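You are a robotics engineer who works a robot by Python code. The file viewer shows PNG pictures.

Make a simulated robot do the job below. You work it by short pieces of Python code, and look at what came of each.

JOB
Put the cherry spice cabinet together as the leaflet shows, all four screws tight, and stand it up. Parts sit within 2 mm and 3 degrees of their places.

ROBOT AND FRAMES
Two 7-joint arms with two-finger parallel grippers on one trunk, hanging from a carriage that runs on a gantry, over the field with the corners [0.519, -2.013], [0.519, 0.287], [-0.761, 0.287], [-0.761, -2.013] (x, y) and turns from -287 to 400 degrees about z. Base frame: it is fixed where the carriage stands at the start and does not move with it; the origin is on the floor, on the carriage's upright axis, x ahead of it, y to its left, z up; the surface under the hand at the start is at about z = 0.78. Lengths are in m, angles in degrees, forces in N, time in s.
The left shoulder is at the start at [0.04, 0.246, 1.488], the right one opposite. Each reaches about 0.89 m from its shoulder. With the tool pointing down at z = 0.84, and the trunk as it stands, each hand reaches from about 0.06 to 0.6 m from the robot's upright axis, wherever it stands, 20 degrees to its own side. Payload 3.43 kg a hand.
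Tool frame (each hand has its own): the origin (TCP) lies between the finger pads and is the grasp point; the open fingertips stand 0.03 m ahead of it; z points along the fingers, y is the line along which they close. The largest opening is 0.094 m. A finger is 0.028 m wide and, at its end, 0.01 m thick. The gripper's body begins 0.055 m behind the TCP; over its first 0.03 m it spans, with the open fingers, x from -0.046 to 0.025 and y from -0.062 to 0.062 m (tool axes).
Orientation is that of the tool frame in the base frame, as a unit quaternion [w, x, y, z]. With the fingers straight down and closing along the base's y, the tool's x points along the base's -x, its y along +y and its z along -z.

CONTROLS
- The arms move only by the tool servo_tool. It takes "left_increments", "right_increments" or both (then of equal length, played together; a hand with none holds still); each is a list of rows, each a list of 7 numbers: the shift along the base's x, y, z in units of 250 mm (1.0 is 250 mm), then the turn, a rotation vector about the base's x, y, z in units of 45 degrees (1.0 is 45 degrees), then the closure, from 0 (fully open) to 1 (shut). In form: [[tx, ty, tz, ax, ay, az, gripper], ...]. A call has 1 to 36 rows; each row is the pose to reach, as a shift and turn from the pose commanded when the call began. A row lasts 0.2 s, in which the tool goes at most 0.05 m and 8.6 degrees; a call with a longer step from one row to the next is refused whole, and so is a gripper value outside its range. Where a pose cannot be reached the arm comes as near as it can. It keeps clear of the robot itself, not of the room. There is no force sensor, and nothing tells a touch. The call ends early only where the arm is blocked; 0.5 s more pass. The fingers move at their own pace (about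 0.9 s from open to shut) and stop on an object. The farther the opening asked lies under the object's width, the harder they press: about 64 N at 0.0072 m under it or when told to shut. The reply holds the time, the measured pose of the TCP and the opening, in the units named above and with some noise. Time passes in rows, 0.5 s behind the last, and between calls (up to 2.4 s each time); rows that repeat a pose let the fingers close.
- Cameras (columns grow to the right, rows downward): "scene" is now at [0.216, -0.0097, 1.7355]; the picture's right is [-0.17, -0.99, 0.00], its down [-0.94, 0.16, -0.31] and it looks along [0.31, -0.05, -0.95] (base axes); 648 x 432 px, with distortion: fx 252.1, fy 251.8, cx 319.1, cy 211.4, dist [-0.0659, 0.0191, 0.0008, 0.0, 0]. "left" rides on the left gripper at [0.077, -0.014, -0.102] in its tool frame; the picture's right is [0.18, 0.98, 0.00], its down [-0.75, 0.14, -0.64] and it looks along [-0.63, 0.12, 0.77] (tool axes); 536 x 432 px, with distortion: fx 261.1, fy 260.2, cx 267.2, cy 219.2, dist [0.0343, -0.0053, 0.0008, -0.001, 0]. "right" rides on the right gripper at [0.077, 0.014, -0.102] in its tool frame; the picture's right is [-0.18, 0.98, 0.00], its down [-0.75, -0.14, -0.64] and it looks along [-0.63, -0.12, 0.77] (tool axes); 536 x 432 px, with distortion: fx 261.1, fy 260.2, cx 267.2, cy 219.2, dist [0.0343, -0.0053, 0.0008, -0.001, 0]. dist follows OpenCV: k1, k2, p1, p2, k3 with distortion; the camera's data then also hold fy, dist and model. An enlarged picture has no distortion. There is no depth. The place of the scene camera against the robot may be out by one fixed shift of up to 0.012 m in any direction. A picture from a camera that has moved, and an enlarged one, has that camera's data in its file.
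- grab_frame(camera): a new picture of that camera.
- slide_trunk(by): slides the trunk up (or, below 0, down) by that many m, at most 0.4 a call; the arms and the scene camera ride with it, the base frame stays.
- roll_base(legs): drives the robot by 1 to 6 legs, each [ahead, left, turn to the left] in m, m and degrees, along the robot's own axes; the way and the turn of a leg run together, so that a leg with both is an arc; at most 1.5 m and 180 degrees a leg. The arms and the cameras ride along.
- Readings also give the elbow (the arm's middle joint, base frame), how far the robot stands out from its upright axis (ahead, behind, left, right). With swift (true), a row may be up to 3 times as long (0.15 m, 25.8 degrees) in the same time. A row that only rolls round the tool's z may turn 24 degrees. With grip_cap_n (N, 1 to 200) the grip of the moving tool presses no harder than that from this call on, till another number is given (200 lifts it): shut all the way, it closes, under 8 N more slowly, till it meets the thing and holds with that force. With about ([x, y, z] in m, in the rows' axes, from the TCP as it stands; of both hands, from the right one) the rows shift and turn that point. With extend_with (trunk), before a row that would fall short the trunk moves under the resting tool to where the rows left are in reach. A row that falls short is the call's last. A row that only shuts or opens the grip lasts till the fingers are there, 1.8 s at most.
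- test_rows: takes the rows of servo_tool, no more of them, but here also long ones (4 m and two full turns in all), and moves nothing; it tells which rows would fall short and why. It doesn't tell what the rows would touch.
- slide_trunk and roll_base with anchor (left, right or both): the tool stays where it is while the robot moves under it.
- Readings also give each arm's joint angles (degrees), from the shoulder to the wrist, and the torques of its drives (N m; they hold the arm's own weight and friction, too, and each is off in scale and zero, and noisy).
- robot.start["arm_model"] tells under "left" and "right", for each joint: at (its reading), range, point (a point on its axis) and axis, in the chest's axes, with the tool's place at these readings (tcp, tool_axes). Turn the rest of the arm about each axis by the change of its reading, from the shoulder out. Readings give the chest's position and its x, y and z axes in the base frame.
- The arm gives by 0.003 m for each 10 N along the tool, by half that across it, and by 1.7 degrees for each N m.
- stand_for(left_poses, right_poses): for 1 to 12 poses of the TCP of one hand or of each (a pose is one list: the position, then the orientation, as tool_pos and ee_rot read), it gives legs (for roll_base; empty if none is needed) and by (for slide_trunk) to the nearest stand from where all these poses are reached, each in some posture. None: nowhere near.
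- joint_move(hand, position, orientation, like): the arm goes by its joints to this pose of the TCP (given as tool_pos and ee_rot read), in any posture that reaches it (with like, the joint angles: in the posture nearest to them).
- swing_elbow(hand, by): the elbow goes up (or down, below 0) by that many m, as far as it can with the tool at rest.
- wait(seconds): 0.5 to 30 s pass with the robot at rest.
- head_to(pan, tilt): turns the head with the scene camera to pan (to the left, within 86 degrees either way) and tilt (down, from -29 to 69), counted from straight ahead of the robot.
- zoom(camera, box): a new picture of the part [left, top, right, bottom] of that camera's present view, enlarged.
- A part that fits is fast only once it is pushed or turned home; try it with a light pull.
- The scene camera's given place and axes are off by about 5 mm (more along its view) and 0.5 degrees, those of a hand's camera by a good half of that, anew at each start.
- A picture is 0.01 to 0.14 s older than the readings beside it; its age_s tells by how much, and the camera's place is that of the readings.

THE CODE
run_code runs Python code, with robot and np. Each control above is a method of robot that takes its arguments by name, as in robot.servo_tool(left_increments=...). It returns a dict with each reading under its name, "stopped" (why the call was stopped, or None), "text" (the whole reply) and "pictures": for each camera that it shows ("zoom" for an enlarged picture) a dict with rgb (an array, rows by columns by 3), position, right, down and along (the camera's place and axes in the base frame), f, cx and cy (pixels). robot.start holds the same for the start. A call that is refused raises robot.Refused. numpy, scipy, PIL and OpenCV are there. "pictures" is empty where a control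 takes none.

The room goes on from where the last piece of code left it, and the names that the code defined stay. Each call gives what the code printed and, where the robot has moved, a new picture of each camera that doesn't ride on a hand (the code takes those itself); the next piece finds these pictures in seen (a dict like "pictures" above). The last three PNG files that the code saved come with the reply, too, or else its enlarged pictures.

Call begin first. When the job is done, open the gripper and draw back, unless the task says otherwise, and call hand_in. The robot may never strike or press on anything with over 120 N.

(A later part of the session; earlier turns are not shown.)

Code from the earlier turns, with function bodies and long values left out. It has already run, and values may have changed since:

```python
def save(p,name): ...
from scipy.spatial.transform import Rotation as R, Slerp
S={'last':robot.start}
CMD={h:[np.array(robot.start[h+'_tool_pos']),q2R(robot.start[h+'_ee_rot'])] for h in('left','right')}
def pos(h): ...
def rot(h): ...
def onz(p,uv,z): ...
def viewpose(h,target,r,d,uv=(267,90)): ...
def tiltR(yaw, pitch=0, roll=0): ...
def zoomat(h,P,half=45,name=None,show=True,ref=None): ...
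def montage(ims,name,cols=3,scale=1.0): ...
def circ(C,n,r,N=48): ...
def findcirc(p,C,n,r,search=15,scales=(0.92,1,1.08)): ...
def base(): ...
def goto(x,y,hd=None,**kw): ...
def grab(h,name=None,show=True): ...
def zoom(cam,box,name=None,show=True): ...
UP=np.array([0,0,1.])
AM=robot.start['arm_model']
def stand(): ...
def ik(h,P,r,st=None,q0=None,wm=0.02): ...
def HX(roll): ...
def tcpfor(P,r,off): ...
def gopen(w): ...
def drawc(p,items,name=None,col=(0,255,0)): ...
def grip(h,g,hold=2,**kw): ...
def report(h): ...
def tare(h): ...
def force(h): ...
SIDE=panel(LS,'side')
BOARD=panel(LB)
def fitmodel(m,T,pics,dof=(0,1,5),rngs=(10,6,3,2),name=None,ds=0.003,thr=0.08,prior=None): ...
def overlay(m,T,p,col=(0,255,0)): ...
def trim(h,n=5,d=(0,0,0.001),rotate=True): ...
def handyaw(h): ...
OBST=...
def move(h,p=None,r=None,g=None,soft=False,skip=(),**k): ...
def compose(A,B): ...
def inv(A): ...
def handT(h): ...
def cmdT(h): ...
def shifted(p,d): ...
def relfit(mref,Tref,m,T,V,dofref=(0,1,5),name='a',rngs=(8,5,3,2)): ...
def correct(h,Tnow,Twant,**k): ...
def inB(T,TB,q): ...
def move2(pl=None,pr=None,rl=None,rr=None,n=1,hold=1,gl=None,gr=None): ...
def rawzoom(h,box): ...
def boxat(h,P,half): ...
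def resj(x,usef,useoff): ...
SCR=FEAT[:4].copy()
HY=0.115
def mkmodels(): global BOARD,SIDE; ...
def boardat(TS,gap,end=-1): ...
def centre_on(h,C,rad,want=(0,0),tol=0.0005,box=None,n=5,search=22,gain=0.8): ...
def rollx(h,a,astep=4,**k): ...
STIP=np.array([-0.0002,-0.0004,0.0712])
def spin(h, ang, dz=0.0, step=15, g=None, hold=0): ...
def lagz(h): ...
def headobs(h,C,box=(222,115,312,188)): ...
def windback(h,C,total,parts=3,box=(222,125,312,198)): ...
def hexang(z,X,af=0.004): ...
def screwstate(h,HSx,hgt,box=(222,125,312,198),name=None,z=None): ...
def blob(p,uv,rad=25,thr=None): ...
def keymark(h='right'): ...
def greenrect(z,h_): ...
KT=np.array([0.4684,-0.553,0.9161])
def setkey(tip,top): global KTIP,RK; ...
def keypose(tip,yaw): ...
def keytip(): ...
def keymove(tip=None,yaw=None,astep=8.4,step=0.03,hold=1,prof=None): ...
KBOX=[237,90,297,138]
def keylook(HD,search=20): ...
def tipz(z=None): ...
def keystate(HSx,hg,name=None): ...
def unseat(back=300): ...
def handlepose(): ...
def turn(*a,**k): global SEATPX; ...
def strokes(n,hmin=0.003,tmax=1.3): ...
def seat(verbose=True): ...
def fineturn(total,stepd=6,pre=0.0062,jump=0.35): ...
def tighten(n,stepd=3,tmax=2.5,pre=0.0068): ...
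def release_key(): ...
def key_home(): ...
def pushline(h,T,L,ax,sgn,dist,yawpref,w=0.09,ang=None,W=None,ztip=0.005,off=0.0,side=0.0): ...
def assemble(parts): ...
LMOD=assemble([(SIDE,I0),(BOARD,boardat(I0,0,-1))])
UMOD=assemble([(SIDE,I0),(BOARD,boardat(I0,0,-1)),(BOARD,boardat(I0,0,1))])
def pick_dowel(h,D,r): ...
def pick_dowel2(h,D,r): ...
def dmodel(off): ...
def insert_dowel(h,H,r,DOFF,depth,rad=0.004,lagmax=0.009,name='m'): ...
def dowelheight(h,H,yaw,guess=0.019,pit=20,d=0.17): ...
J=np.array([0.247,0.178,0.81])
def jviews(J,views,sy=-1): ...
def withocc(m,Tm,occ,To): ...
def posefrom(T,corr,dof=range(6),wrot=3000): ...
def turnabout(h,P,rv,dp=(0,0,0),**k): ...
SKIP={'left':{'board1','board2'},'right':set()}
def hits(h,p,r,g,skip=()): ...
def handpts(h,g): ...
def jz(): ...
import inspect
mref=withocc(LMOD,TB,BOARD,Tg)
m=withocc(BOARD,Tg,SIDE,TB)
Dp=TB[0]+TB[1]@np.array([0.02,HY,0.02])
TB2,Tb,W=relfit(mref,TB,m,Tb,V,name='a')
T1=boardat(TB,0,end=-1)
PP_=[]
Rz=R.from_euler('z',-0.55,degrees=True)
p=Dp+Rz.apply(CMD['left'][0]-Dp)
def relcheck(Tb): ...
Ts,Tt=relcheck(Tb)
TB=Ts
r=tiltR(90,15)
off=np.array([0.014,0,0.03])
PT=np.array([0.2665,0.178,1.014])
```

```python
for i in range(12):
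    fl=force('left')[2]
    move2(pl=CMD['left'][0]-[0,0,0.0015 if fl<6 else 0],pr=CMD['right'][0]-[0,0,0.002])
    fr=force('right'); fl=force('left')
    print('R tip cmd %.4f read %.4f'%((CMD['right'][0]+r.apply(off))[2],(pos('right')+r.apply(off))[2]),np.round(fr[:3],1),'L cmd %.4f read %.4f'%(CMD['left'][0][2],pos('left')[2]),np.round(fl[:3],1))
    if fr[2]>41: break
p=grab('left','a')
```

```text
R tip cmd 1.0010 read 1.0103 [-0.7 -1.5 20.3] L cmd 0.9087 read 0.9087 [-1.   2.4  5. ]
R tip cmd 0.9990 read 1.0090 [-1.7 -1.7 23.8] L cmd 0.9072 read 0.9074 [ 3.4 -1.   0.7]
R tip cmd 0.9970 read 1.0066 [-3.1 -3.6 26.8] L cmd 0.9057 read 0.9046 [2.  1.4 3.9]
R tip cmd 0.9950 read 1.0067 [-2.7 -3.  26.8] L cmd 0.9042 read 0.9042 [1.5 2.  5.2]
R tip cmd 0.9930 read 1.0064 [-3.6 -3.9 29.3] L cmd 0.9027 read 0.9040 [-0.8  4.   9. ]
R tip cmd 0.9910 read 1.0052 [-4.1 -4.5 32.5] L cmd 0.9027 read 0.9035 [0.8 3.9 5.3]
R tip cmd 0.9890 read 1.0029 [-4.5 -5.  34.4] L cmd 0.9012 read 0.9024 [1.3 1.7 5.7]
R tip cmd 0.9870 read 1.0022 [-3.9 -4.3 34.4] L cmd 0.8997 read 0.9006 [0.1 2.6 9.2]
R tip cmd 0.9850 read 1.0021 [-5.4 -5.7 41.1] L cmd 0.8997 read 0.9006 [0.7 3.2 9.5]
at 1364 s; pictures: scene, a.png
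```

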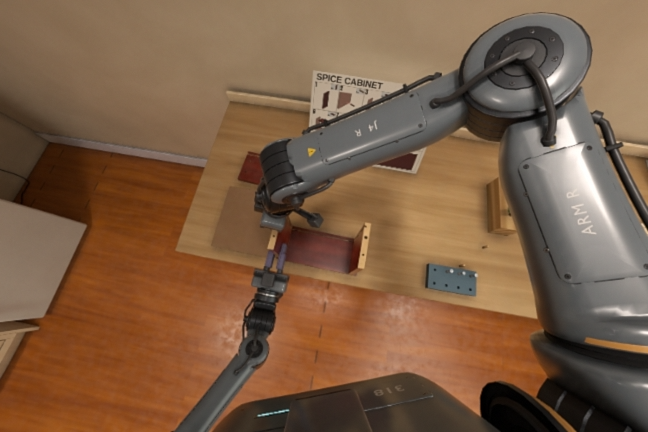

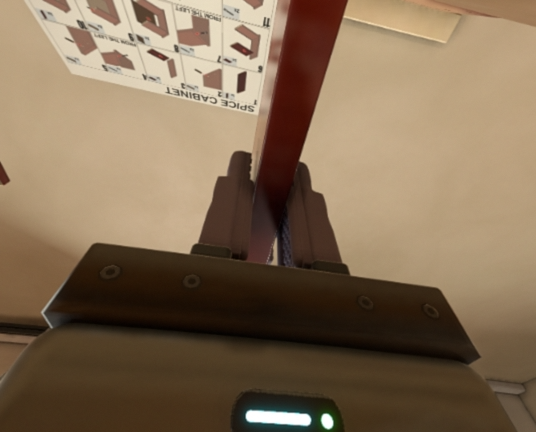

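```python
for i in range(2):
    fl=force('left')[2]
    move2(pl=CMD['left'][0]-[0,0,0.0015 if fl<6 else 0],pr=CMD['right'][0]-[0,0,0.002])
    fr=force('right'); fl=force('left')
    print('R tip cmd %.4f read %.4f'%((CMD['right'][0]+r.apply(off))[2],(pos('right')+r.apply(off))[2]),np.round(fr[:3],1),'L cmd %.4f read %.4f'%(CMD['left'][0][2],pos('left')[2]),np.round(fl[:3],1))
    if fr[2]>50: break
move('right',tcpfor([0.2665,0.178,1.01],r,off),r,n=4,hold=1,quiet=True,skip=('board2',))
print(np.round(force('left'),1))
move('right',tcpfor([0.2665,0.178,1.07],r,off),r,hold=0,quiet=True,skip=('board2',))
OBST['board2']=((0.18,0.165,0.78),(0.31,0.19,1.006))
rr=tiltR(145,35); P=viewpose('right',J,rr,0.27,(267,130))
move('right',[P[0]+0.02,P[1],1.09],rr,g=0,quiet=True)
V=jviews(J,[(145,35,0.27)])
z=zoomat('right',[TB[0]+TB[1]@np.array([0.06,0.107,0.008]),TB[0]+TB[1]@np.array([0.03,0.107,0.008])],14,'z')
```

```text
R tip cmd 0.9830 read 1.0021 [-5.8 -3.6 45.8] L cmd 0.8997 read 0.9006 [-0.9  3.   9.8]
R tip cmd 0.9810 read 1.0021 [-7.8 -7.8 51.5] L cmd 0.8997 read 0.9006 [-2.5  4.2 10.1]
[ 0.8 -0.1  7.5 -0.  -0.   0.1]
at 1371 s; pictures: scene, z.png
```

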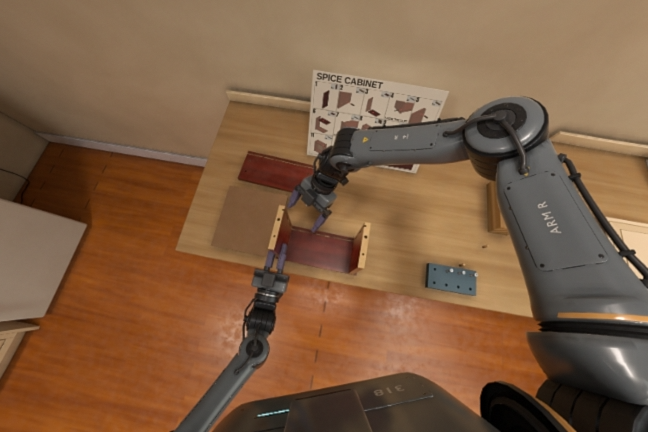

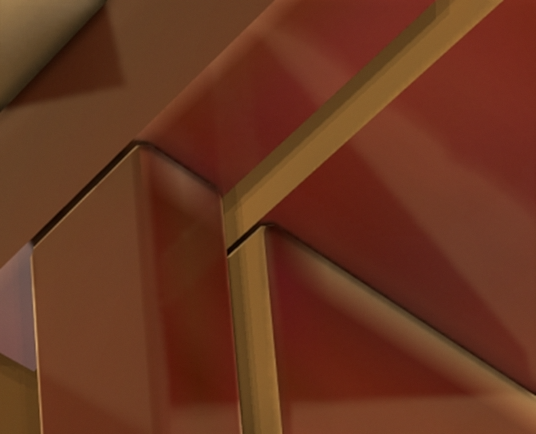

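```python
move('left',CMD['left'][0]+[0,0,0.0015],hold=1,quiet=True)
print(np.round(force('left'),1))
grip('left',gopen(0.055),hold=4)
move('left',CMD['left'][0]+[-0.075,0,0],quiet=True)
move('right',CMD['right'][0]+[0.02,0,0.17],quiet=True)
rr=tiltR(165,-5); P=viewpose('right',np.array([0.247,0.062,0.96]),rr,0.31,(267,125))
move('right',P,rr,hold=1,quiet=True)
Tb=boardat(TB,0,end=1); T1=boardat(TB,0,end=-1)
mref=withocc(LMOD,TB,BOARD,Tb); m=withocc(BOARD,Tb,SIDE,TB)
Ts,Tt=relcheck(Tb)
p=grab('right'); TU=fitmodel(UMOD,Ts,[p],dof=range(6),rngs=(4,2),name='a')
```

```text
[ 1.1  2.4  6.5  0.   0.2 -0.4]
left opening 0.0547 None
  fit pos [0.245  0.0624 0.7875] eul [ 0.    0.   -0.78] n 1290 inl 0.79
  fit pos [0.2447 0.0612 0.785 ] eul [-0.12 -0.1  -0.63] n 1292 inl 0.85
  fit pos [0.2441 0.1892 0.8703] eul [90.14  0.1  10.31] n 532 inl 0.85
rel [ -1.7974 127.7549  85.5889] yaw 10.87
  fit pos [0.2453 0.064  0.7867] eul [ 0.52 -0.06 -0.88] n 947 inl 0.75
at 1378 s; pictures: scene, a.png
```

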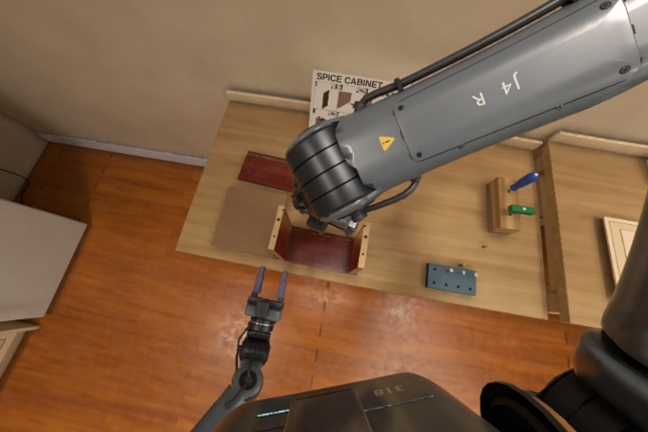

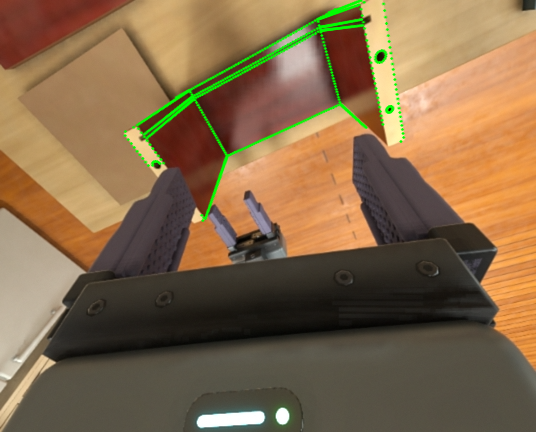

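```python
rr=tiltR(120,-12); P=viewpose('right',np.array([0.247,0.075,0.96]),rr,0.31,(267,120))
move('right',P,rr,hold=1,quiet=True)
Ts,Tt=relcheck(Tb)
p=grab('right'); TU=fitmodel(UMOD,Ts,[p],dof=(0,1,5),rngs=(4,2),name='a')
print(base(), S['last']['left_joint angles'], S['last']['right_joint angles'])
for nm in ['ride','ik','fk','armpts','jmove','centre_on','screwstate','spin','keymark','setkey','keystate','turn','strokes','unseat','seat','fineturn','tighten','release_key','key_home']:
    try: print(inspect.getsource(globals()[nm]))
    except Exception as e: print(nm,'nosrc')
```

```text
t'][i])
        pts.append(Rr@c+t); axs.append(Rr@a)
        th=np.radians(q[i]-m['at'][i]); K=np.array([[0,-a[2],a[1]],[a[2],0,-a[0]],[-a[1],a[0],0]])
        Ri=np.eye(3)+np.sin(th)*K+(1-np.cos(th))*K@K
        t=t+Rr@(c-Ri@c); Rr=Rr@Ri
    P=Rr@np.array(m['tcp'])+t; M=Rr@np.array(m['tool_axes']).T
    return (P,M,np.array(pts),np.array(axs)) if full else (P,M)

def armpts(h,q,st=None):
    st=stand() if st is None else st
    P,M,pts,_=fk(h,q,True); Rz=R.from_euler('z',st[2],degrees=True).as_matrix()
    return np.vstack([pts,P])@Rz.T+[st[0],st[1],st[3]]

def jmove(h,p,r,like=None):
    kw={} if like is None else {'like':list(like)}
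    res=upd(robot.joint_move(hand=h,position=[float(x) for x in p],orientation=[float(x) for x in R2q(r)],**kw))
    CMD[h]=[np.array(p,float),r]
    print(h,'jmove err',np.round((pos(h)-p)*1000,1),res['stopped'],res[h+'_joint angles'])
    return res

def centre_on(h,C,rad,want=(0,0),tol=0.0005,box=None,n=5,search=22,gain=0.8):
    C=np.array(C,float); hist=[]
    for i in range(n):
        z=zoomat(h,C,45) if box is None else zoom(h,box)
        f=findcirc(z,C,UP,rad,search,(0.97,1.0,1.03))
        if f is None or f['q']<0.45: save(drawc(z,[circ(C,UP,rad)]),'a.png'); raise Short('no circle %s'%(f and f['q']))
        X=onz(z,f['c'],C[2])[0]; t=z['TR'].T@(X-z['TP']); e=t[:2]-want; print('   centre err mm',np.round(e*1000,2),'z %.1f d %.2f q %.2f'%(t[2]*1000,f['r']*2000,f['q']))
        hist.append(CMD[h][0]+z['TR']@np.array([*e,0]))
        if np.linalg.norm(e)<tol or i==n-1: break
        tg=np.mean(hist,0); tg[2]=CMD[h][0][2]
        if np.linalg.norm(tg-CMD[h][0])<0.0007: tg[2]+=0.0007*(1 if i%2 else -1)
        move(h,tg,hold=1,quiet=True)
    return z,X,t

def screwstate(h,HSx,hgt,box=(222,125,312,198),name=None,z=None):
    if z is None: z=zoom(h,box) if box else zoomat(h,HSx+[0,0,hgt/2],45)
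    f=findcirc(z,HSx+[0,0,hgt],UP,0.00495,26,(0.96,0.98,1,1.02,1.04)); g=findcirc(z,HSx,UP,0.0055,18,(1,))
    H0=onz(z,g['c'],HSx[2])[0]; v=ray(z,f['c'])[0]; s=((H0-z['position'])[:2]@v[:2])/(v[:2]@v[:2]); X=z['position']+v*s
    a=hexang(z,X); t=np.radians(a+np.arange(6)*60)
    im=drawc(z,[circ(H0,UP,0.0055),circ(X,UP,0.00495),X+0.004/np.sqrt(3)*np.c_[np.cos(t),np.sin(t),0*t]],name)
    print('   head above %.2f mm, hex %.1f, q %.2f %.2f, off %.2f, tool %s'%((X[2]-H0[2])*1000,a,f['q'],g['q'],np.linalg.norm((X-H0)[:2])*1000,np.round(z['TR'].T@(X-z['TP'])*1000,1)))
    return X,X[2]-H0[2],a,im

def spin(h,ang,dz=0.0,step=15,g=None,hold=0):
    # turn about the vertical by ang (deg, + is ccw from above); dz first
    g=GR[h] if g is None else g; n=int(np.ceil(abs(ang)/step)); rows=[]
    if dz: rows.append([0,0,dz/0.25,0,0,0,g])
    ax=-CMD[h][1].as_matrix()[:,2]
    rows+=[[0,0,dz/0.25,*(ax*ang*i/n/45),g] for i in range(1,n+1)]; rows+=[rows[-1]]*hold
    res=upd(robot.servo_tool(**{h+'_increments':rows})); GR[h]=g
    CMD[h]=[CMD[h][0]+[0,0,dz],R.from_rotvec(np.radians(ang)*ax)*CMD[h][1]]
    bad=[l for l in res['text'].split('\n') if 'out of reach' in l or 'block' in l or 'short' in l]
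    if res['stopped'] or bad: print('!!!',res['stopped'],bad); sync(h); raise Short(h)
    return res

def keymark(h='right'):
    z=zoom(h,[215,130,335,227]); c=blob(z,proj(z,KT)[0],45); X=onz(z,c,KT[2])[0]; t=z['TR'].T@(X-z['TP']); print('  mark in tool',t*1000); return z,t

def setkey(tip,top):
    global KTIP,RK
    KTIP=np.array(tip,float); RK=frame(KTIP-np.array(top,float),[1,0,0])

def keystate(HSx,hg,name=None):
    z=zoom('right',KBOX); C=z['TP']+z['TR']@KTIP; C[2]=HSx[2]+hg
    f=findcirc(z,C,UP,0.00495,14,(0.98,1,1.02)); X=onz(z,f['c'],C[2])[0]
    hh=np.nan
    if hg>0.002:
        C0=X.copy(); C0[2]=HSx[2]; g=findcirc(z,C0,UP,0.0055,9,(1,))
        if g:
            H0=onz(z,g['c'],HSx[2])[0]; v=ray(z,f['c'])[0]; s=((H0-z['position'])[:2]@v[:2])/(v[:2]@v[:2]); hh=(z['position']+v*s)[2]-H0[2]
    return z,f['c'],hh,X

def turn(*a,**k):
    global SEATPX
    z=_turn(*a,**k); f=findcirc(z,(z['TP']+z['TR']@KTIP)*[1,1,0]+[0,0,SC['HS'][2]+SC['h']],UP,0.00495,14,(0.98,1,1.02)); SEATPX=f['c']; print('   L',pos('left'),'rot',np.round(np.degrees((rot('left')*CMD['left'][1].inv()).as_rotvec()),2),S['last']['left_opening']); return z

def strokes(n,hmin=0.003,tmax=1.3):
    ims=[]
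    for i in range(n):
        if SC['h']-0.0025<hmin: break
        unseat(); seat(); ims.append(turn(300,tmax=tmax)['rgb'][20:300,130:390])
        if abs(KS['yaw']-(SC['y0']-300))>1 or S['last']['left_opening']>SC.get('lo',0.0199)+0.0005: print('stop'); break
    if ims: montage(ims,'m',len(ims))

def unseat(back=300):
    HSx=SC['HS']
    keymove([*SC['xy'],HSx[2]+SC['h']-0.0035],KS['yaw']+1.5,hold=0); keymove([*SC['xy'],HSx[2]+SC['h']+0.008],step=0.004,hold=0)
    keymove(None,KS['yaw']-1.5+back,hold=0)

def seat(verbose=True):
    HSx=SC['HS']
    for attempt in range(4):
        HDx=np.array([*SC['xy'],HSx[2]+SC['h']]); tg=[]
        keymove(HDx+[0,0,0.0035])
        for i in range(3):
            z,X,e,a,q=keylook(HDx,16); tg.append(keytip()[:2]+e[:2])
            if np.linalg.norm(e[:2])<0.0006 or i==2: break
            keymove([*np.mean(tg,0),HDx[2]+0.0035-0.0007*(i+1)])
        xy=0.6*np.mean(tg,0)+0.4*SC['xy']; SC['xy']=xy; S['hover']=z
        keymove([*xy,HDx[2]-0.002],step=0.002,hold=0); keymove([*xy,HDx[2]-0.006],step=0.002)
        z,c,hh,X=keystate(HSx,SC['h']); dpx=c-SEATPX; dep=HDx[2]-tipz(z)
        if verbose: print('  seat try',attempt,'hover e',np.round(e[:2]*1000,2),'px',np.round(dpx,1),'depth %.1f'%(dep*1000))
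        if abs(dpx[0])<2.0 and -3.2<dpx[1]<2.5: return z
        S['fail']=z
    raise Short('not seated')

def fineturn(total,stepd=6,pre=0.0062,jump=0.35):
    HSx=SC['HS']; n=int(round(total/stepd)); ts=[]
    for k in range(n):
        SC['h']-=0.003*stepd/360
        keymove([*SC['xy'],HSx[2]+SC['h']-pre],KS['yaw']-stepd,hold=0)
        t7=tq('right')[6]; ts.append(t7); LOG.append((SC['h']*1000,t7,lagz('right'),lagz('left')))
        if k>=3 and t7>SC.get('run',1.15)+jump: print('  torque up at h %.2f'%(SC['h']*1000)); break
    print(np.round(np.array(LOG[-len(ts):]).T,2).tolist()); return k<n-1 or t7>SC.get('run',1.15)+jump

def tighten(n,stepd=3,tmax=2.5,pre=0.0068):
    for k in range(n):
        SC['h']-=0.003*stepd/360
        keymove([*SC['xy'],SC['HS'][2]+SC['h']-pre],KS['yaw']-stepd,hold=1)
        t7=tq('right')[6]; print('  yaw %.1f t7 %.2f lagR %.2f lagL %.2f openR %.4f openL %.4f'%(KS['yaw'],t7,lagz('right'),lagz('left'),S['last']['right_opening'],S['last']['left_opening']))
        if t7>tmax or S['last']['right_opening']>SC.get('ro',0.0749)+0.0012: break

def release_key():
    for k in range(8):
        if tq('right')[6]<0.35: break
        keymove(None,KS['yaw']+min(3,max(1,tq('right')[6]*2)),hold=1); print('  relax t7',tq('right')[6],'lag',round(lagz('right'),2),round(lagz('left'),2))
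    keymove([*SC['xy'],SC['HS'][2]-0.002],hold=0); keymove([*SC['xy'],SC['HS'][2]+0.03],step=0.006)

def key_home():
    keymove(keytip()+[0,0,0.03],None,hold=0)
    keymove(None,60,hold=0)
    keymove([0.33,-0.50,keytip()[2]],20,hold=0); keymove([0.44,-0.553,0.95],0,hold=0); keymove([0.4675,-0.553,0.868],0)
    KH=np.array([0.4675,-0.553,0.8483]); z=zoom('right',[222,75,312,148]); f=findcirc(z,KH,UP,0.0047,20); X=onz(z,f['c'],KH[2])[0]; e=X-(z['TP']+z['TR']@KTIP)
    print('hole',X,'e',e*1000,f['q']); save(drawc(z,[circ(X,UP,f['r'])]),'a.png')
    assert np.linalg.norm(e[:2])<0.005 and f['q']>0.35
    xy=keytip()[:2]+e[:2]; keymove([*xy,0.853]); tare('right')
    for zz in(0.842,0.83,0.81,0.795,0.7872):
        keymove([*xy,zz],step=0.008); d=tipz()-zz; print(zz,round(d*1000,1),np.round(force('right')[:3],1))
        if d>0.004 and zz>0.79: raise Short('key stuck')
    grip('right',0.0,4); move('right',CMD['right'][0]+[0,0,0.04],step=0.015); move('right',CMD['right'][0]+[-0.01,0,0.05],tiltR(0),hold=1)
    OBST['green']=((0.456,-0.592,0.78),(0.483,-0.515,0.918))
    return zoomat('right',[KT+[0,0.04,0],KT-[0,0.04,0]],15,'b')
at 1380 s; pictures: scene, a.png
```

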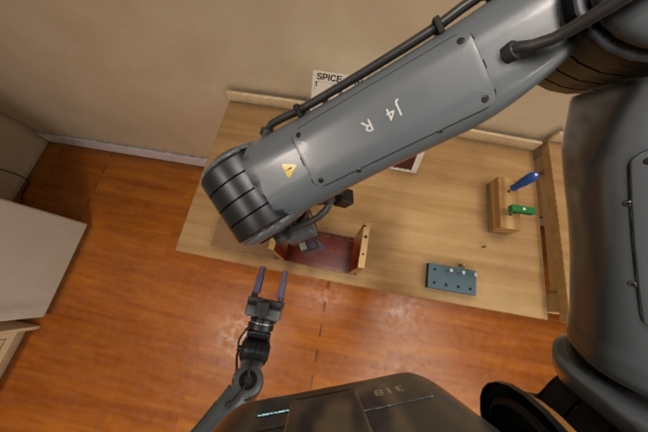

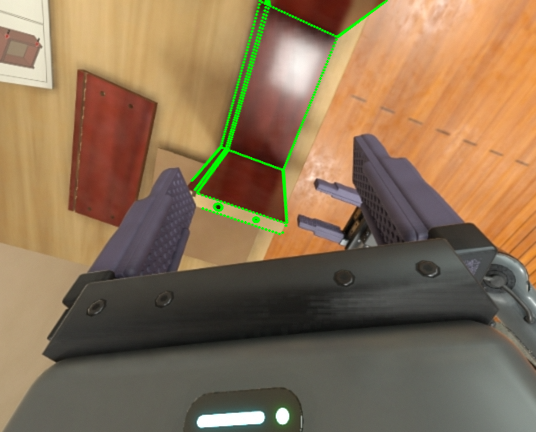

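```python
print(TU, compose(inv(Ts),Tt))
print(base(), stand(), S['last']['left_joint angles'], S['last']['right_joint angles'])
print(AM['left']['range'] if 'left' in AM else AM.keys())
print(SCR,KT,KBOX,STIP)
```

```text
(array([0.2452, 0.0619, 0.7875]), array([[ 1.    ,  0.0073,  0.    ],
       [-0.0073,  1.    ,  0.    ],
       [ 0.    ,  0.    ,  1.    ]])) (array([0.0009, 0.1177, 0.1086]), array([[ 1.    ,  0.0015,  0.0005],
       [ 0.0005, -0.0024, -1.    ],
       [-0.0015,  1.    , -0.0024]]))
[-0.0978 -0.0256 19.8   ] [-0.0978 -0.0256 19.8     1.3925] [-33.6, 24.3, -40.4, 97.8, 29.7, 32.0, 10.5] [120.4, -1.2, -113.7, 114.7, -68.4, 20.8, 101.1]
[[-66.0, 170.0], [-23.0, 147.0], [-147.0, 147.0], [2.0, 144.0], [-84.0, 84.0], [-115.0, 115.0], [-172.0, 172.0]]
[[ 0.2475 -0.4432  0.8339]
 [ 0.2474 -0.4032  0.8339]
 [ 0.2472 -0.3633  0.834 ]
 [ 0.2471 -0.3233  0.8339]] [ 0.4684 -0.553   0.9161] [237, 90, 297, 138] [-0.0002 -0.0004  0.0712]
at 1380 s; pictures: none, as the robot has not moved
```

```python
TB=TU
move('right',[0.30,-0.12,1.15],tiltR(90),quiet=True)
move('left',[0.11,0.177,0.90],HX(180),quiet=True)
goto(-0.16,-0.36,15)
print(stand(),S['last']['left_joint angles'])
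st=stand()
q=S['last']['left_joint angles']
for P,a in [([0.12,-0.052,0.897],0),([0.221,-0.052,0.897],0),([0.221,-0.052,0.96],0),([0.221,-0.02,0.96],60),([0.221,0.01,0.96],120),([0.221,0.04,0.96],180),([0.221,0.04,0.8855],180)]:
    q,e,mg=ik('left',np.array(P),R.from_euler('x',a,degrees=True)*HX(180),q0=q); print(P,a,np.round(q),round(e,3),round(mg))
```

```text
base [-0.1606 -0.3542 15.3   ] chest z 1.3913 L [ 0.0631 -0.1751  0.8996] R [ 0.2284 -0.4881  1.1499]
[-0.1606 -0.3542 15.3     1.3913] [-34.9, 24.6, -40.2, 98.4, 30.3, 32.2, 10.5]
[0.12, -0.052, 0.897] 0 [-23.  35. -42.  94.  41.  24.  29.] 0.001 43
[0.221, -0.052, 0.897] 0 [ -9.  30. -45.  87.  36.  18.  30.] 0.0 48
[0.221, -0.052, 0.96] 0 [-10.  37. -47. 101.  38.   8.  28.] 0.0 43
[0.221, -0.02, 0.96] 60 [ -8.  41. -47. 100.  39.   9. -27.] 0.0 44
[0.221, 0.01, 0.96] 120 [ -5.  46. -50.  98.  42.   9. -81.] 0.0 42
[0.221, 0.04, 0.96] 180 [   3.   52.  -62.   95.   50.    7. -133.] 0.0 34
[0.221, 0.04, 0.8855] 180 [   4.   41.  -62.   76.   50.   16. -129.] 0.0 34
at 1385 s; pictures: scene
```

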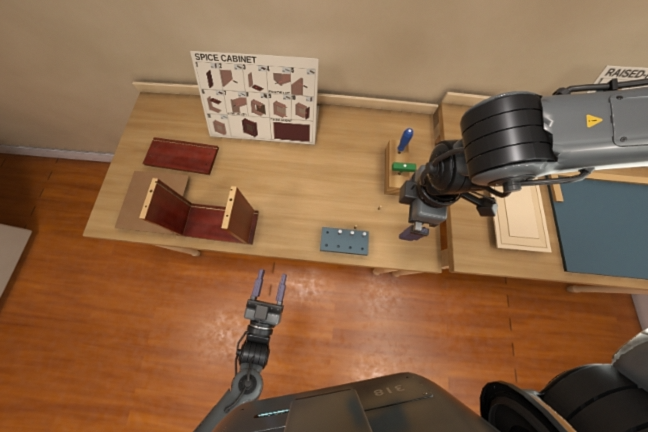

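```python
move('left',[0.125,-0.053,0.897],HX(180),g=gopen(0.06),quiet=True)
trim('left')
move('left',[0.125,-0.053,0.897],HX(180),hold=1,quiet=True)
pl=grab('left')
rr=tiltR(100,5); P=viewpose('right',np.array([0.245,-0.02,0.93]),rr,0.33,(267,120)); print(P)
move('right',P,rr,hold=1,quiet=True)
p=grab('right'); TU=fitmodel(UMOD,TB,[p],dof=(0,1,5),rngs=(8,5,3,2))
TL=fitmodel(UMOD,TU,[pl],dof=(0,1,5),rngs=(8,5,3,2))
montage([overlay(UMOD,TU,p),overlay(UMOD,TL,pl)],'a',2)
print(TU[0]+TU[1]@np.array([-0.025,-HY,0.11]),TL[0]+TL[1]@np.array([-0.025,-HY,0.11]))
```

```text
left trim mm [ 0.7  -1.2   0.38] deg [ 0.19 -0.16 -0.13]
[ 0.2478 -0.0669  1.1379]
  fit pos [0.244  0.0628 0.7875] eul [ 0.    0.   -0.82] n 737 inl 0.75
  fit pos [0.2508 0.0631 0.7875] eul [0.   0.   0.23] n 397 inl 0.82
[ 0.2173 -0.0518  0.8975] [ 0.2262 -0.0519  0.8975]
at 1392 s; pictures: scene, a.png
```

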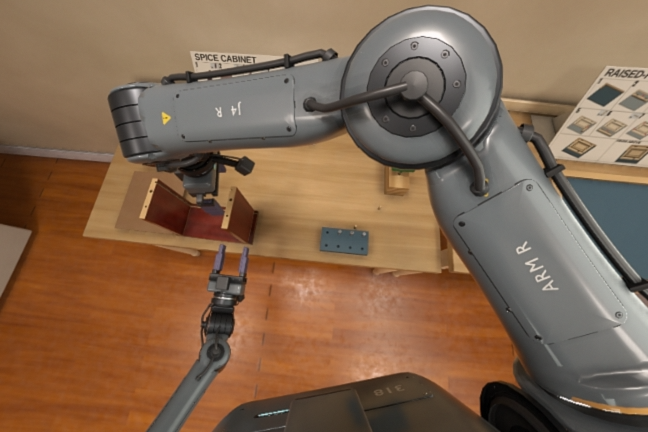

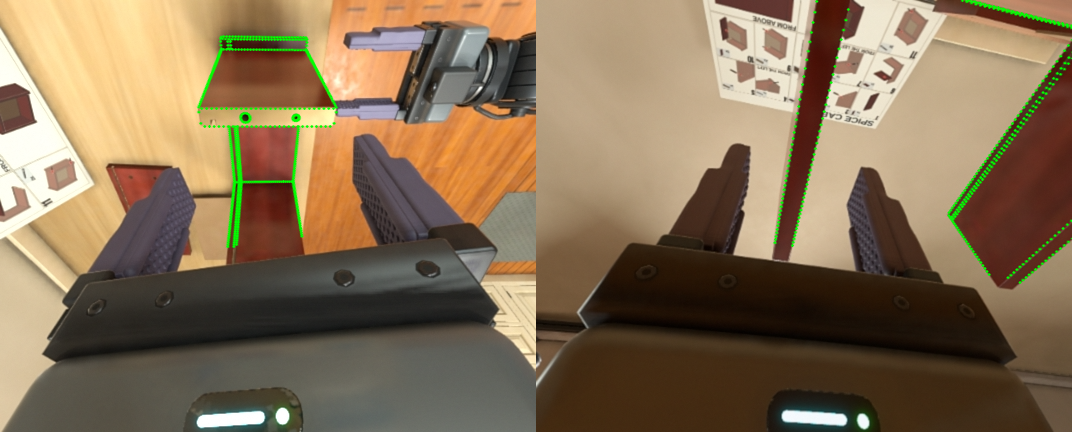

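```python
TB=TU
move('right',[0.30,-0.42,1.12],tiltR(90),quiet=True)
RL=R.from_euler('z',-0.8,degrees=True)*HX(180)
move('left',[0.15,-0.051,0.897],RL,quiet=True)
move('left',[0.220,-0.0518,0.897],RL,step=0.02,hold=1,quiet=True)
tare('left')
grip('left',1,hold=5); report('left'); print(np.round(force('left'),1))
INH=compose(inv(cmdT('left')),TB)
move('left',CMD['left'][0]+[0,0,0.012],step=0.004,hold=1,quiet=True); report('left'); print(np.round(force('left'),2))
move('left',CMD['left'][0]+[0,0,0.02],step=0.006,hold=1,quiet=True); report('left'); print(np.round(force('left'),2))
pl=grab('left','a')
z=zoomat('scene',[TB[0]+[0,0.2,0],TB[0]+[0,-0.2,0.2]],30,'z')
```

```text
left opening 0.02 None
left cmd [ 0.22   -0.0518  0.897 ] read-cmd [ 0.8 -1.2 -0.3] rot [0.08 0.32 0.07] tq [4.7  3.79 3.35 7.04 0.29 0.3  0.43] open 0.02
[-1.2 -0.1  1.7  0.1 -0.   0.2]
left cmd [ 0.22   -0.0518  0.909 ] read-cmd [-0.7 -0.8 -2.3] rot [-1.54  0.66  0.07] tq [ 7.75  2.97  5.18 10.51  1.73  2.33 -0.5 ] open 0.0201
[ 0.77  0.41 -6.31 -0.52  0.81 -0.25]
left cmd [ 0.22   -0.0518  0.929 ] read-cmd [-0.4  0.9 -1.8] rot [-0.08  0.16  0.07] tq [ 9.21  4.68  5.87 11.32  1.71  2.38 -0.6 ] open 0.0201
[-0.8  -1.43 -8.51 -0.76  0.45  0.45]
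at 1402 s; pictures: scene, a.png, z.png
```

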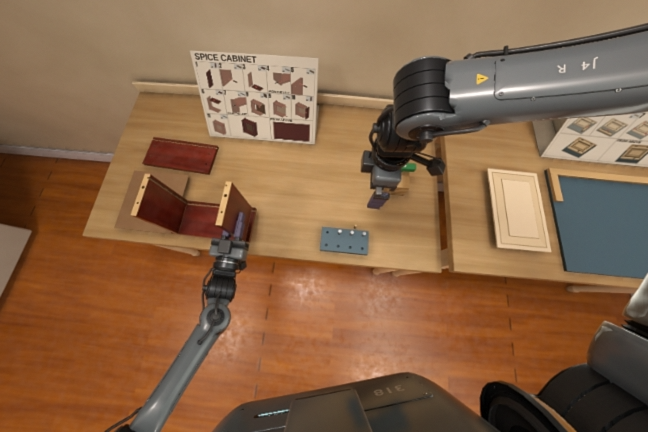

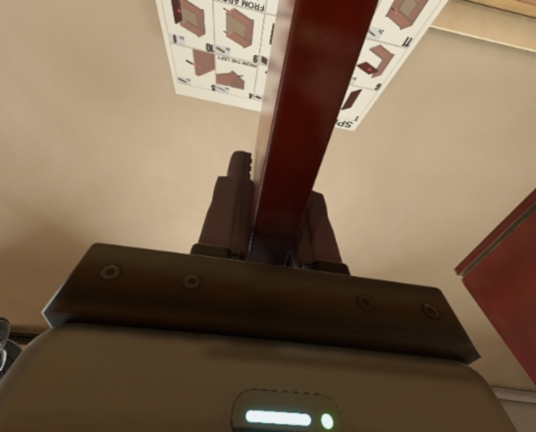

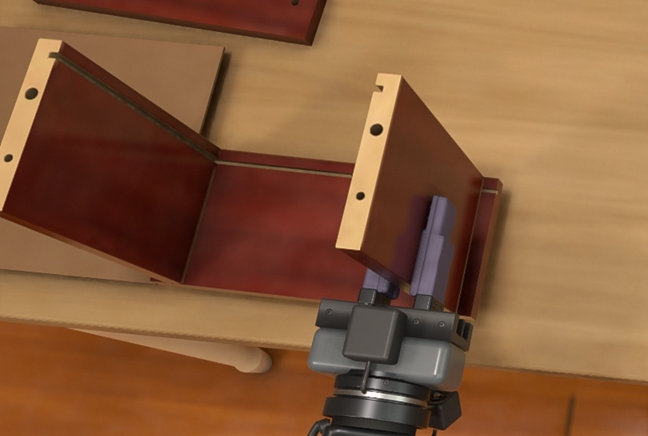

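```python
OBST.pop('board1',None); OBST.pop('board2',None)
move('left',[0.22,-0.0518,0.965],step=0.012,hold=1,quiet=True)
R0=CMD['left'][1]
for a,y in [(45,-0.04),(90,-0.015),(135,0.015),(180,0.04)]:
    move('left',[0.22,y,0.965],R.from_euler('x',a,degrees=True)*R0,astep=3.5,hold=1,quiet=True); report('left')
    if S['last']['left_opening']>0.0215: break
pl=grab('left','a')
```

```text
left cmd [ 0.22  -0.04   0.965] read-cmd [ 0.7  0.2 -1.5] rot [-0.18  0.15 -0.1 ] tq [ 8.54  5.96  7.77 11.28  1.91  2.23 -0.62] open 0.0201
left cmd [ 0.22  -0.015  0.965] read-cmd [ 0.7  2.5 -1.8] rot [ 0.11  0.23 -0.  ] tq [10.16  7.03  8.3  10.44  2.3   2.04 -0.05] open 0.0201
left cmd [0.22  0.015 0.965] read-cmd [ 2.2  1.2 -2. ] rot [ 0.28 -0.17 -0.03] tq [10.68  7.24  9.55  9.92  2.87  1.78  0.76] open 0.02
left cmd [0.22  0.04  0.965] read-cmd [ 0.8  1.2 -2.2] rot [-0.08 -0.32  0.09] tq [10.81  8.03  9.77  8.34  3.17  1.74  1.27] open 0.0201
at 1416 s; pictures: scene, a.png
```

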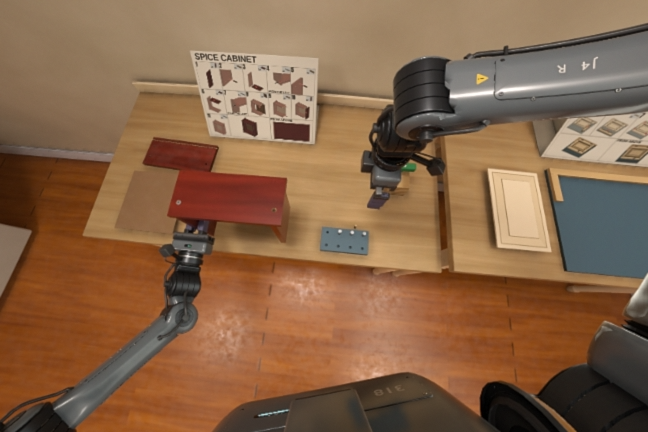

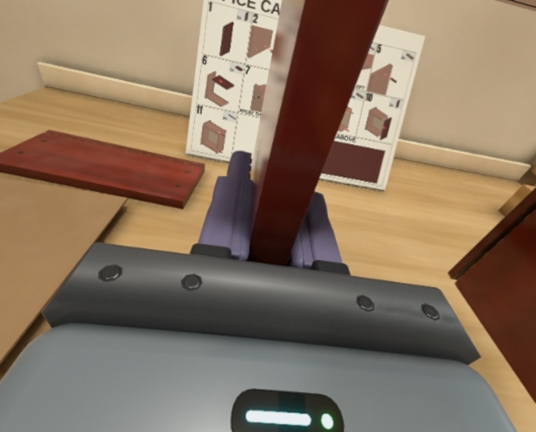

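```python
Tn=compose(cmdT('left'),INH); print(Tn)
PP_=[]
for yaw,pit,d in [(120,25,0.36),(160,25,0.36)]:
    rr=tiltR(yaw,pit); P=viewpose('right',np.array([0.245,-0.14,1.0]),rr,d,(267,130)); print(P)
    move('right',[P[0],P[1],max(P[2],1.16)],rr,hold=1,quiet=True)
    PP_.append(grab('right'))
Tm=fitmodel(UMOD,Tn,PP_,dof=range(6),rngs=(12,8,5,3,2),name='a')
print(Tm)
```

```text
(array([ 0.244 , -0.0746,  1.0745]), array([[ 0.9999,  0.0144, -0.    ],
       [ 0.0144, -0.9999, -0.    ],
       [ 0.    ,  0.    , -1.    ]]))
[ 0.309  -0.2695  1.1924]
[ 0.3773 -0.198   1.1924]
  fit pos [ 0.2448 -0.0749  1.0705] eul [-179.33    0.25    1.3 ] n 1474 inl 0.82
(array([ 0.2448, -0.0749,  1.0705]), array([[ 0.9997,  0.0226, -0.0046],
       [ 0.0226, -0.9997,  0.0117],
       [-0.0043, -0.0118, -0.9999]]))
at 1420 s; pictures: scene, a.png
```

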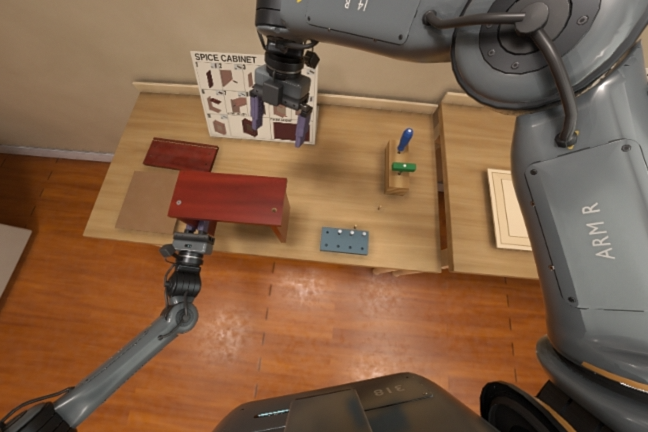

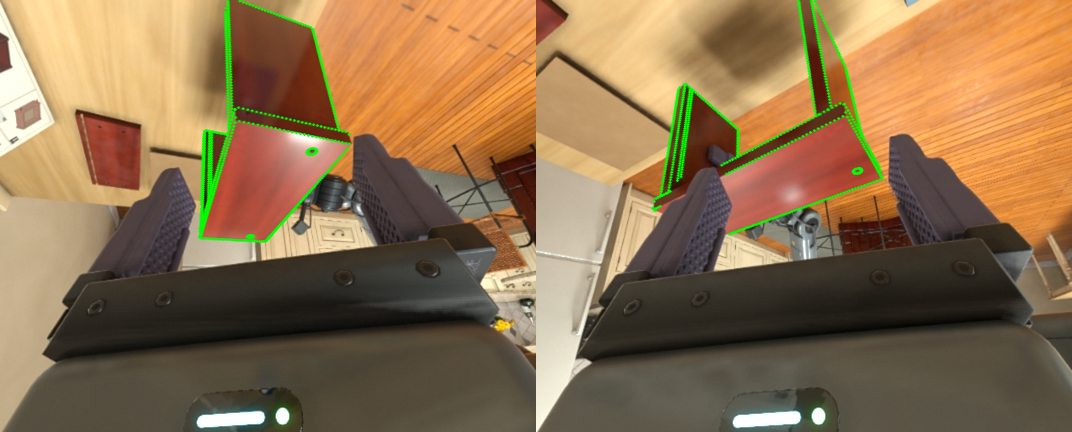

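```python
move('left',[0.22,0.04,0.897],step=0.012,hold=1,quiet=True)
move('left',[0.22,0.04,0.894],hold=1,quiet=True)
tare('left')
for i in range(8):
    move('left',CMD['left'][0]-[0,0,0.0015],hold=1,quiet=True); f=force('left'); print(np.round(f,2)); report('left')
    if f[2]>8.5: break
```

```text
[ 2.05  0.38 -0.07  0.15  0.13 -0.16]
left cmd [0.22   0.04   0.8925] read-cmd [ 0.3  1.1 -2.6] rot [-0.08 -0.16  0.09] tq [10.4   7.28  8.36  8.14  3.01  1.63  1.32] open 0.0201
[-0.31  1.12  0.47  0.    0.11 -0.18]
left cmd [0.22  0.04  0.891] read-cmd [ 2.   1.8 -1. ] rot [-0.08 -0.    0.09] tq [11.34  7.08  8.62  8.23  2.89  1.51  1.17] open 0.0201
[-0.59  1.52  1.36 -0.13  0.07 -0.32]
left cmd [0.22   0.04   0.8895] read-cmd [1.2 1.2 0.2] rot [-0.4  -0.16  0.09] tq [11.16  7.02  8.17  7.98  2.76  1.27  1.04] open 0.0201
[ 1.46  1.86  2.79 -0.3   0.14 -0.34]
left cmd [0.22  0.04  0.888] read-cmd [-1.2  1.8 -0.5] rot [-0.65 -0.33  0.17] tq [9.57 6.93 7.17 7.42 2.44 1.21 0.83] open 0.0201
[ 0.65  1.17  5.92 -0.35  0.05 -0.35]
left cmd [0.22   0.04   0.8865] read-cmd [-0.9  1.9  0.6] rot [-0.81 -0.49  0.01] tq [8.43 7.23 6.92 6.3  1.9  0.61 0.79] open 0.0201
[-1.8   2.39 13.15 -0.29  0.29 -0.74]
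left cmd [0.22  0.04  0.885] read-cmd [0.7 3.2 2.5] rot [-0.64 -0.65  0.01] tq [ 6.7   5.91  5.91  4.38  0.86 -0.34  0.78] open 0.0201
at 1427 s; pictures: scene
```

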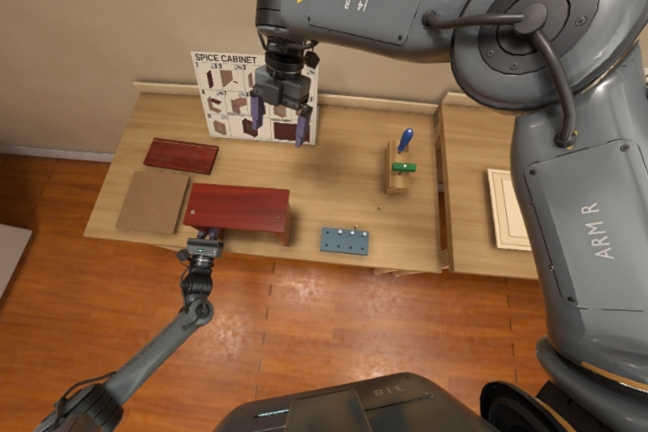

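```python
move('left',[0.22,0.04,0.886],hold=1,quiet=True)
grip('left',gopen(0.04),hold=4)
trim('left'); report('left')
Tn=(np.array([0.2448,-0.075,0.9945]),(R.from_euler('z',1.0,degrees=True)*R.from_euler('x',180,degrees=True)).as_matrix())
PP_=[]
for yaw,pit,d in [(160,25,0.34),(120,25,0.34)]:
    rr=tiltR(yaw,pit); P=viewpose('right',np.array([0.245,-0.14,0.95]),rr,d,(267,130))
    move('right',[P[0],P[1],max(P[2],1.10)],rr,hold=1,quiet=True)
    PP_.append(grab('right'))
Tm=fitmodel(UMOD,Tn,PP_,dof=range(6),rngs=(8,5,3,2),name='a')
print('held board at',Tm[0]+Tm[1]@np.array([-0.025,-HY,0.11]),'hole',Tm[0]+Tm[1]@np.array([-0.025,HY,-0.008]), 'left',CMD['left'][0])
```

```text
left opening 0.04 None
left trim mm [ 0.86  1.88 -1.26] deg [-0.08 -0.39 -0.17]
left cmd [0.2209 0.0419 0.8847] read-cmd [ 0.4 -0.5 -1. ] rot [ 0.   -0.1  -0.06] tq [8.32 7.82 6.1  4.57 1.58 0.43 0.35] open 0.04
  fit pos [ 0.2466 -0.0715  0.9959] eul [179.95   0.38   1.43] n 1377 inl 0.78
held board at [0.218  0.0427 0.886 ] hole [ 0.2245 -0.1871  1.0041] left [0.2209 0.0419 0.8847]
at 1438 s; pictures: scene, a.png
```

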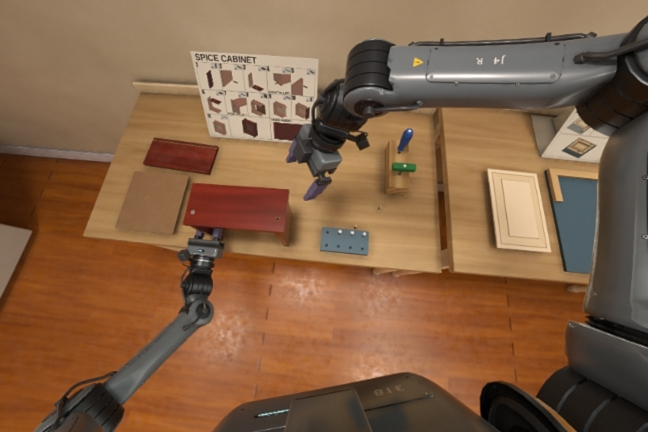

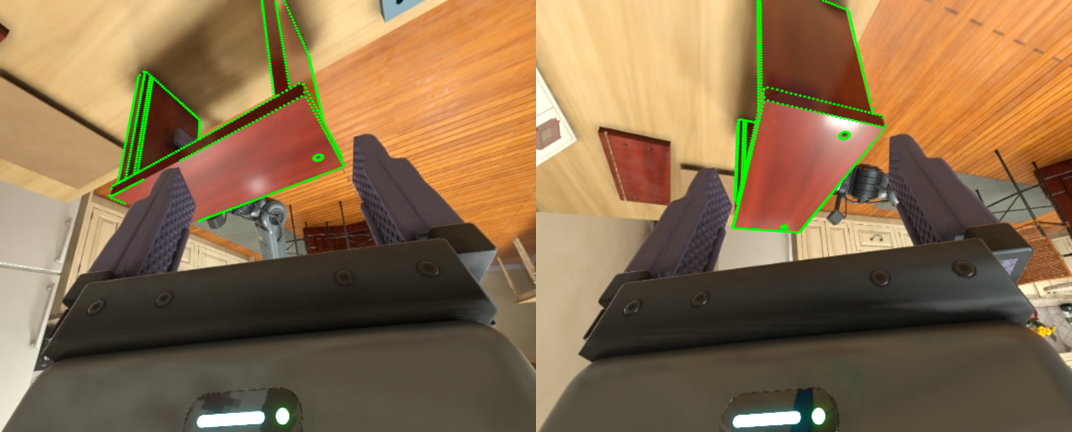

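```python
TN=Tm
move('left',[0.2205,0.0425,0.8855],R.from_euler('z',1.3,degrees=True)*HX(0),hold=1,quiet=True)
tare('left'); grip('left',1,hold=5); report('left'); print(np.round(force('left'),2))
OBST['U']=((0.18,-0.212,0.78),(0.315,0.07,1.006)); SKIP['left']={'U'}
move('right',[0.27,-0.36,1.10],tiltR(90),quiet=True)
HD=SCR[2].copy()
move('right',HD+[0,0,0.06],tiltR(90),g=gopen(0.04),hold=1,quiet=True)
trim('right')
move('right',HD+[0,0,0.042],tiltR(90),hold=1,quiet=True)
z,X,t=centre_on('right',HD,0.00495)
save(drawc(z,[circ(X,UP,0.00495)]),'a.png'); print(X)
```

```text
left opening 0.02 None
left cmd [0.2205 0.0425 0.8855] read-cmd [-1.  -0.6 -0.5] rot [-0.    0.16 -0.  ] tq [8.   7.31 6.21 3.98 1.5  0.99 0.37] open 0.02
[-1.75  0.15  2.28  0.14  0.77  0.23]
right trim mm [-0.04  2.09 -0.35] deg [-0.    0.    0.08]
   centre err mm [-0.82 -0.93] z 41.5 d 9.90 q 0.85
   centre err mm [ 0.22 -0.07] z 41.6 d 9.90 q 0.83
[ 0.2476 -0.3635  0.834 ]
at 1451 s; pictures: scene, a.png
```

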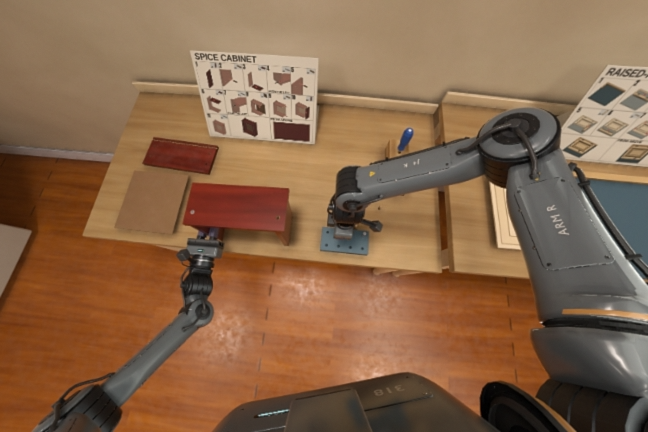

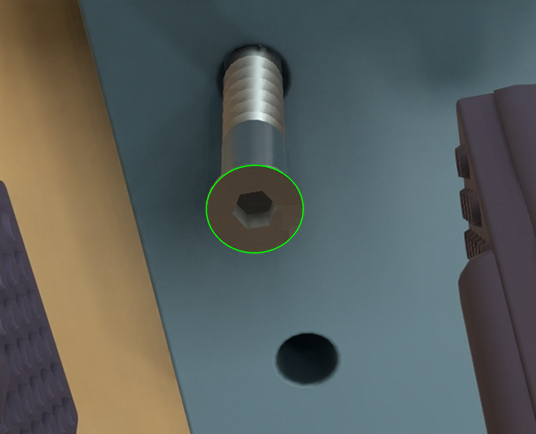

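```python
move('right',CMD['right'][0]-[0,0,0.0201],step=0.007,hold=1,quiet=True)
z,X,t=centre_on('right',HD,0.00495,n=3,tol=0.0005,box=(222,125,312,198))
grip('right',1,hold=5)
z1=zoom('right',(222,115,312,188))
move('right',CMD['right'][0]+[0,0,0.035],step=0.006,hold=1,quiet=True)
z2=zoom('right',(222,115,312,188)); print(S['last']['right_opening'])
def toolpts(z,P): return z['TP']+np.array(P)@z['TR'].T
im=drawc(z2,[toolpts(z2,circ([0,0,0.0215],UP,0.00495)),toolpts(z2,[STIP]),toolpts(z2,circ(STIP-[0,0,0.002],UP,0.003))])
montage([z1['rgb'],im],'a',2)
```

```text
centre err mm [1.12 0.67] z 21.4 d 9.85 q 0.90
   centre err mm [-1.18 -0.82] z 22.4 d 9.88 q 0.85
   centre err mm [0.67 0.19] z 21.5 d 9.89 q 0.92
right opening 0.008 None
0.008
at 1457 s; pictures: scene, a.png
```

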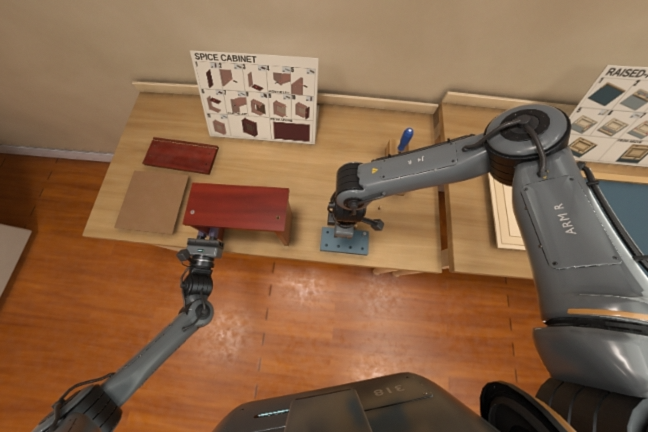

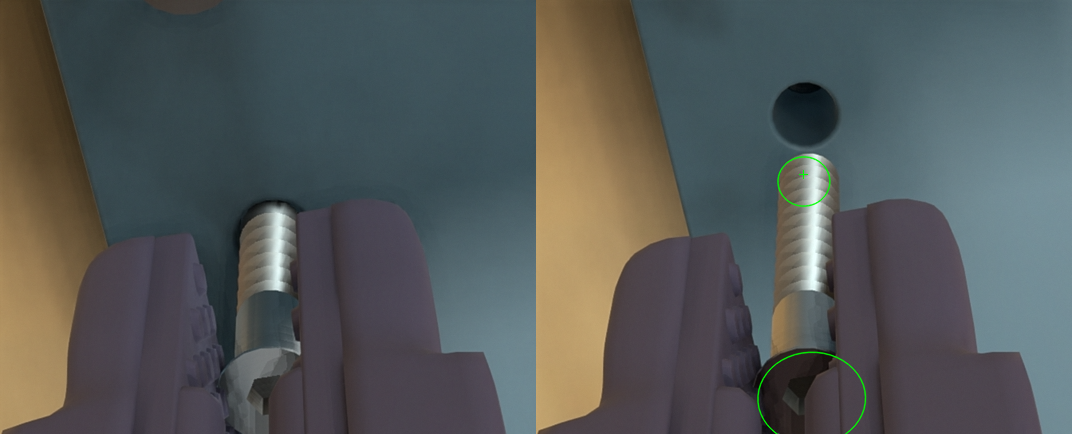

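```python
move('right',[0.2476,-0.3635,1.10],step=0.03,quiet=True)
HS=TN[0]+TN[1]@np.array([-0.025,HY,-0.008]); HS[2]=1.0032
KS_y=90
# turn to yaw 370 on the way, in free air
spin('right',140,step=14); spin('right',140,step=14)
print(handyaw('right'),S['last']['right_joint angles'])
rS=tiltR(10)
move('right',tcpfor(HS+[0,0,0.012],rS,STIP),rS,hold=1,quiet=True)
trim('right')
z=zoom('right',(237,108,297,156))
f=findcirc(z,HS,UP,0.0055,40,(1,)); X=onz(z,f['c'],HS[2])[0]; print(X,f['q'])
save(drawc(z,[circ(X,UP,0.0055),toolpts(z,circ(STIP-[0,0,0.0005],UP,0.0035)),toolpts(z,circ(STIP-[0,0,0.02],UP,0.0035))]),'a.png')
```

```text
9.99999999999999 [120.6, 19.4, -131.9, 121.7, -49.9, 9.8, -169.7]
right trim mm [-0.11  1.08 -0.38] deg [ 0.24 -0.09 -0.36]
[ 0.2263 -0.1874  1.0032] 0.7916666666666666
at 1467 s; pictures: scene, a.png
```

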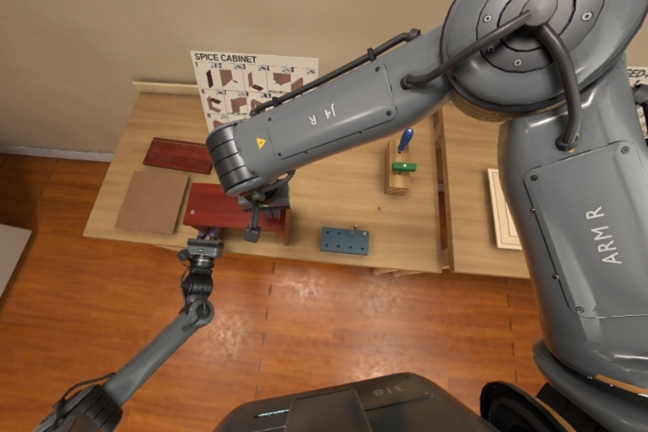

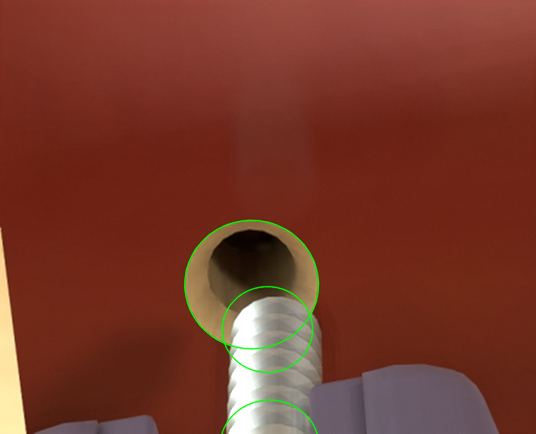

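```python
STIP=np.array([-0.0001,0.0002,0.0712]); HS=X.copy()
rS=tiltR(5)
def stip(z=None): return pos('right')+rot('right').apply(STIP) if z is None else z['TP']+z['TR']@STIP
tg=[]
move('right',tcpfor(HS+[0,0,0.008],rS,STIP),rS,hold=1,quiet=True)
for i in range(3):
    z=zoom('right',(237,108,297,156)); f=findcirc(z,HS,UP,0.0055,15,(1,)); X=onz(z,f['c'],HS[2])[0]; e=X-stip(z); print(np.round(e*1000,2),f['q'])
    tg.append(CMD['right'][0][:2]+e[:2])
    if i<2: move('right',[*np.mean(tg,0),CMD['right'][0][2]-0.001],hold=1,quiet=True)
xy=np.mean(tg,0); z0=HS[2]+0.0712
move('right',[*xy,z0+0.002],hold=1,quiet=True); tare('right'); ims=[]
for dep in (0.002,0.006,0.011,0.015,0.0175,0.0195):
    move('right',[*xy,z0-dep],step=0.002,hold=1,quiet=True); f=force('right'); d=HS[2]-stip()[2]
    print('cmd %.1f read %.1f'%(dep*1000,d*1000),np.round(f[:3],1)); ims.append(zoom('right',(222,108,312,180))['rgb'])
    if f[2]>5: break
montage(ims,'a',3)
```

```text
[-0.67  0.48 -7.66] 0.8541666666666666
[ 0.44  0.46 -6.89] 0.75
[ 0.83  0.5  -6.58] 0.6875
cmd 2.0 read 1.6 [-0.9 -0.5  0.4]
cmd 6.0 read 6.4 [-1.7 -0.3  0.7]
cmd 11.0 read 9.9 [-0.6 -0.6  0.1]
cmd 15.0 read 15.5 [-0.8 -1.  -0.1]
cmd 17.5 read 17.2 [-0.8 -1.1  0.2]
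cmd 19.5 read 17.4 [-0.7 -1.1  1.7]
at 1475 s; pictures: scene, a.png
```

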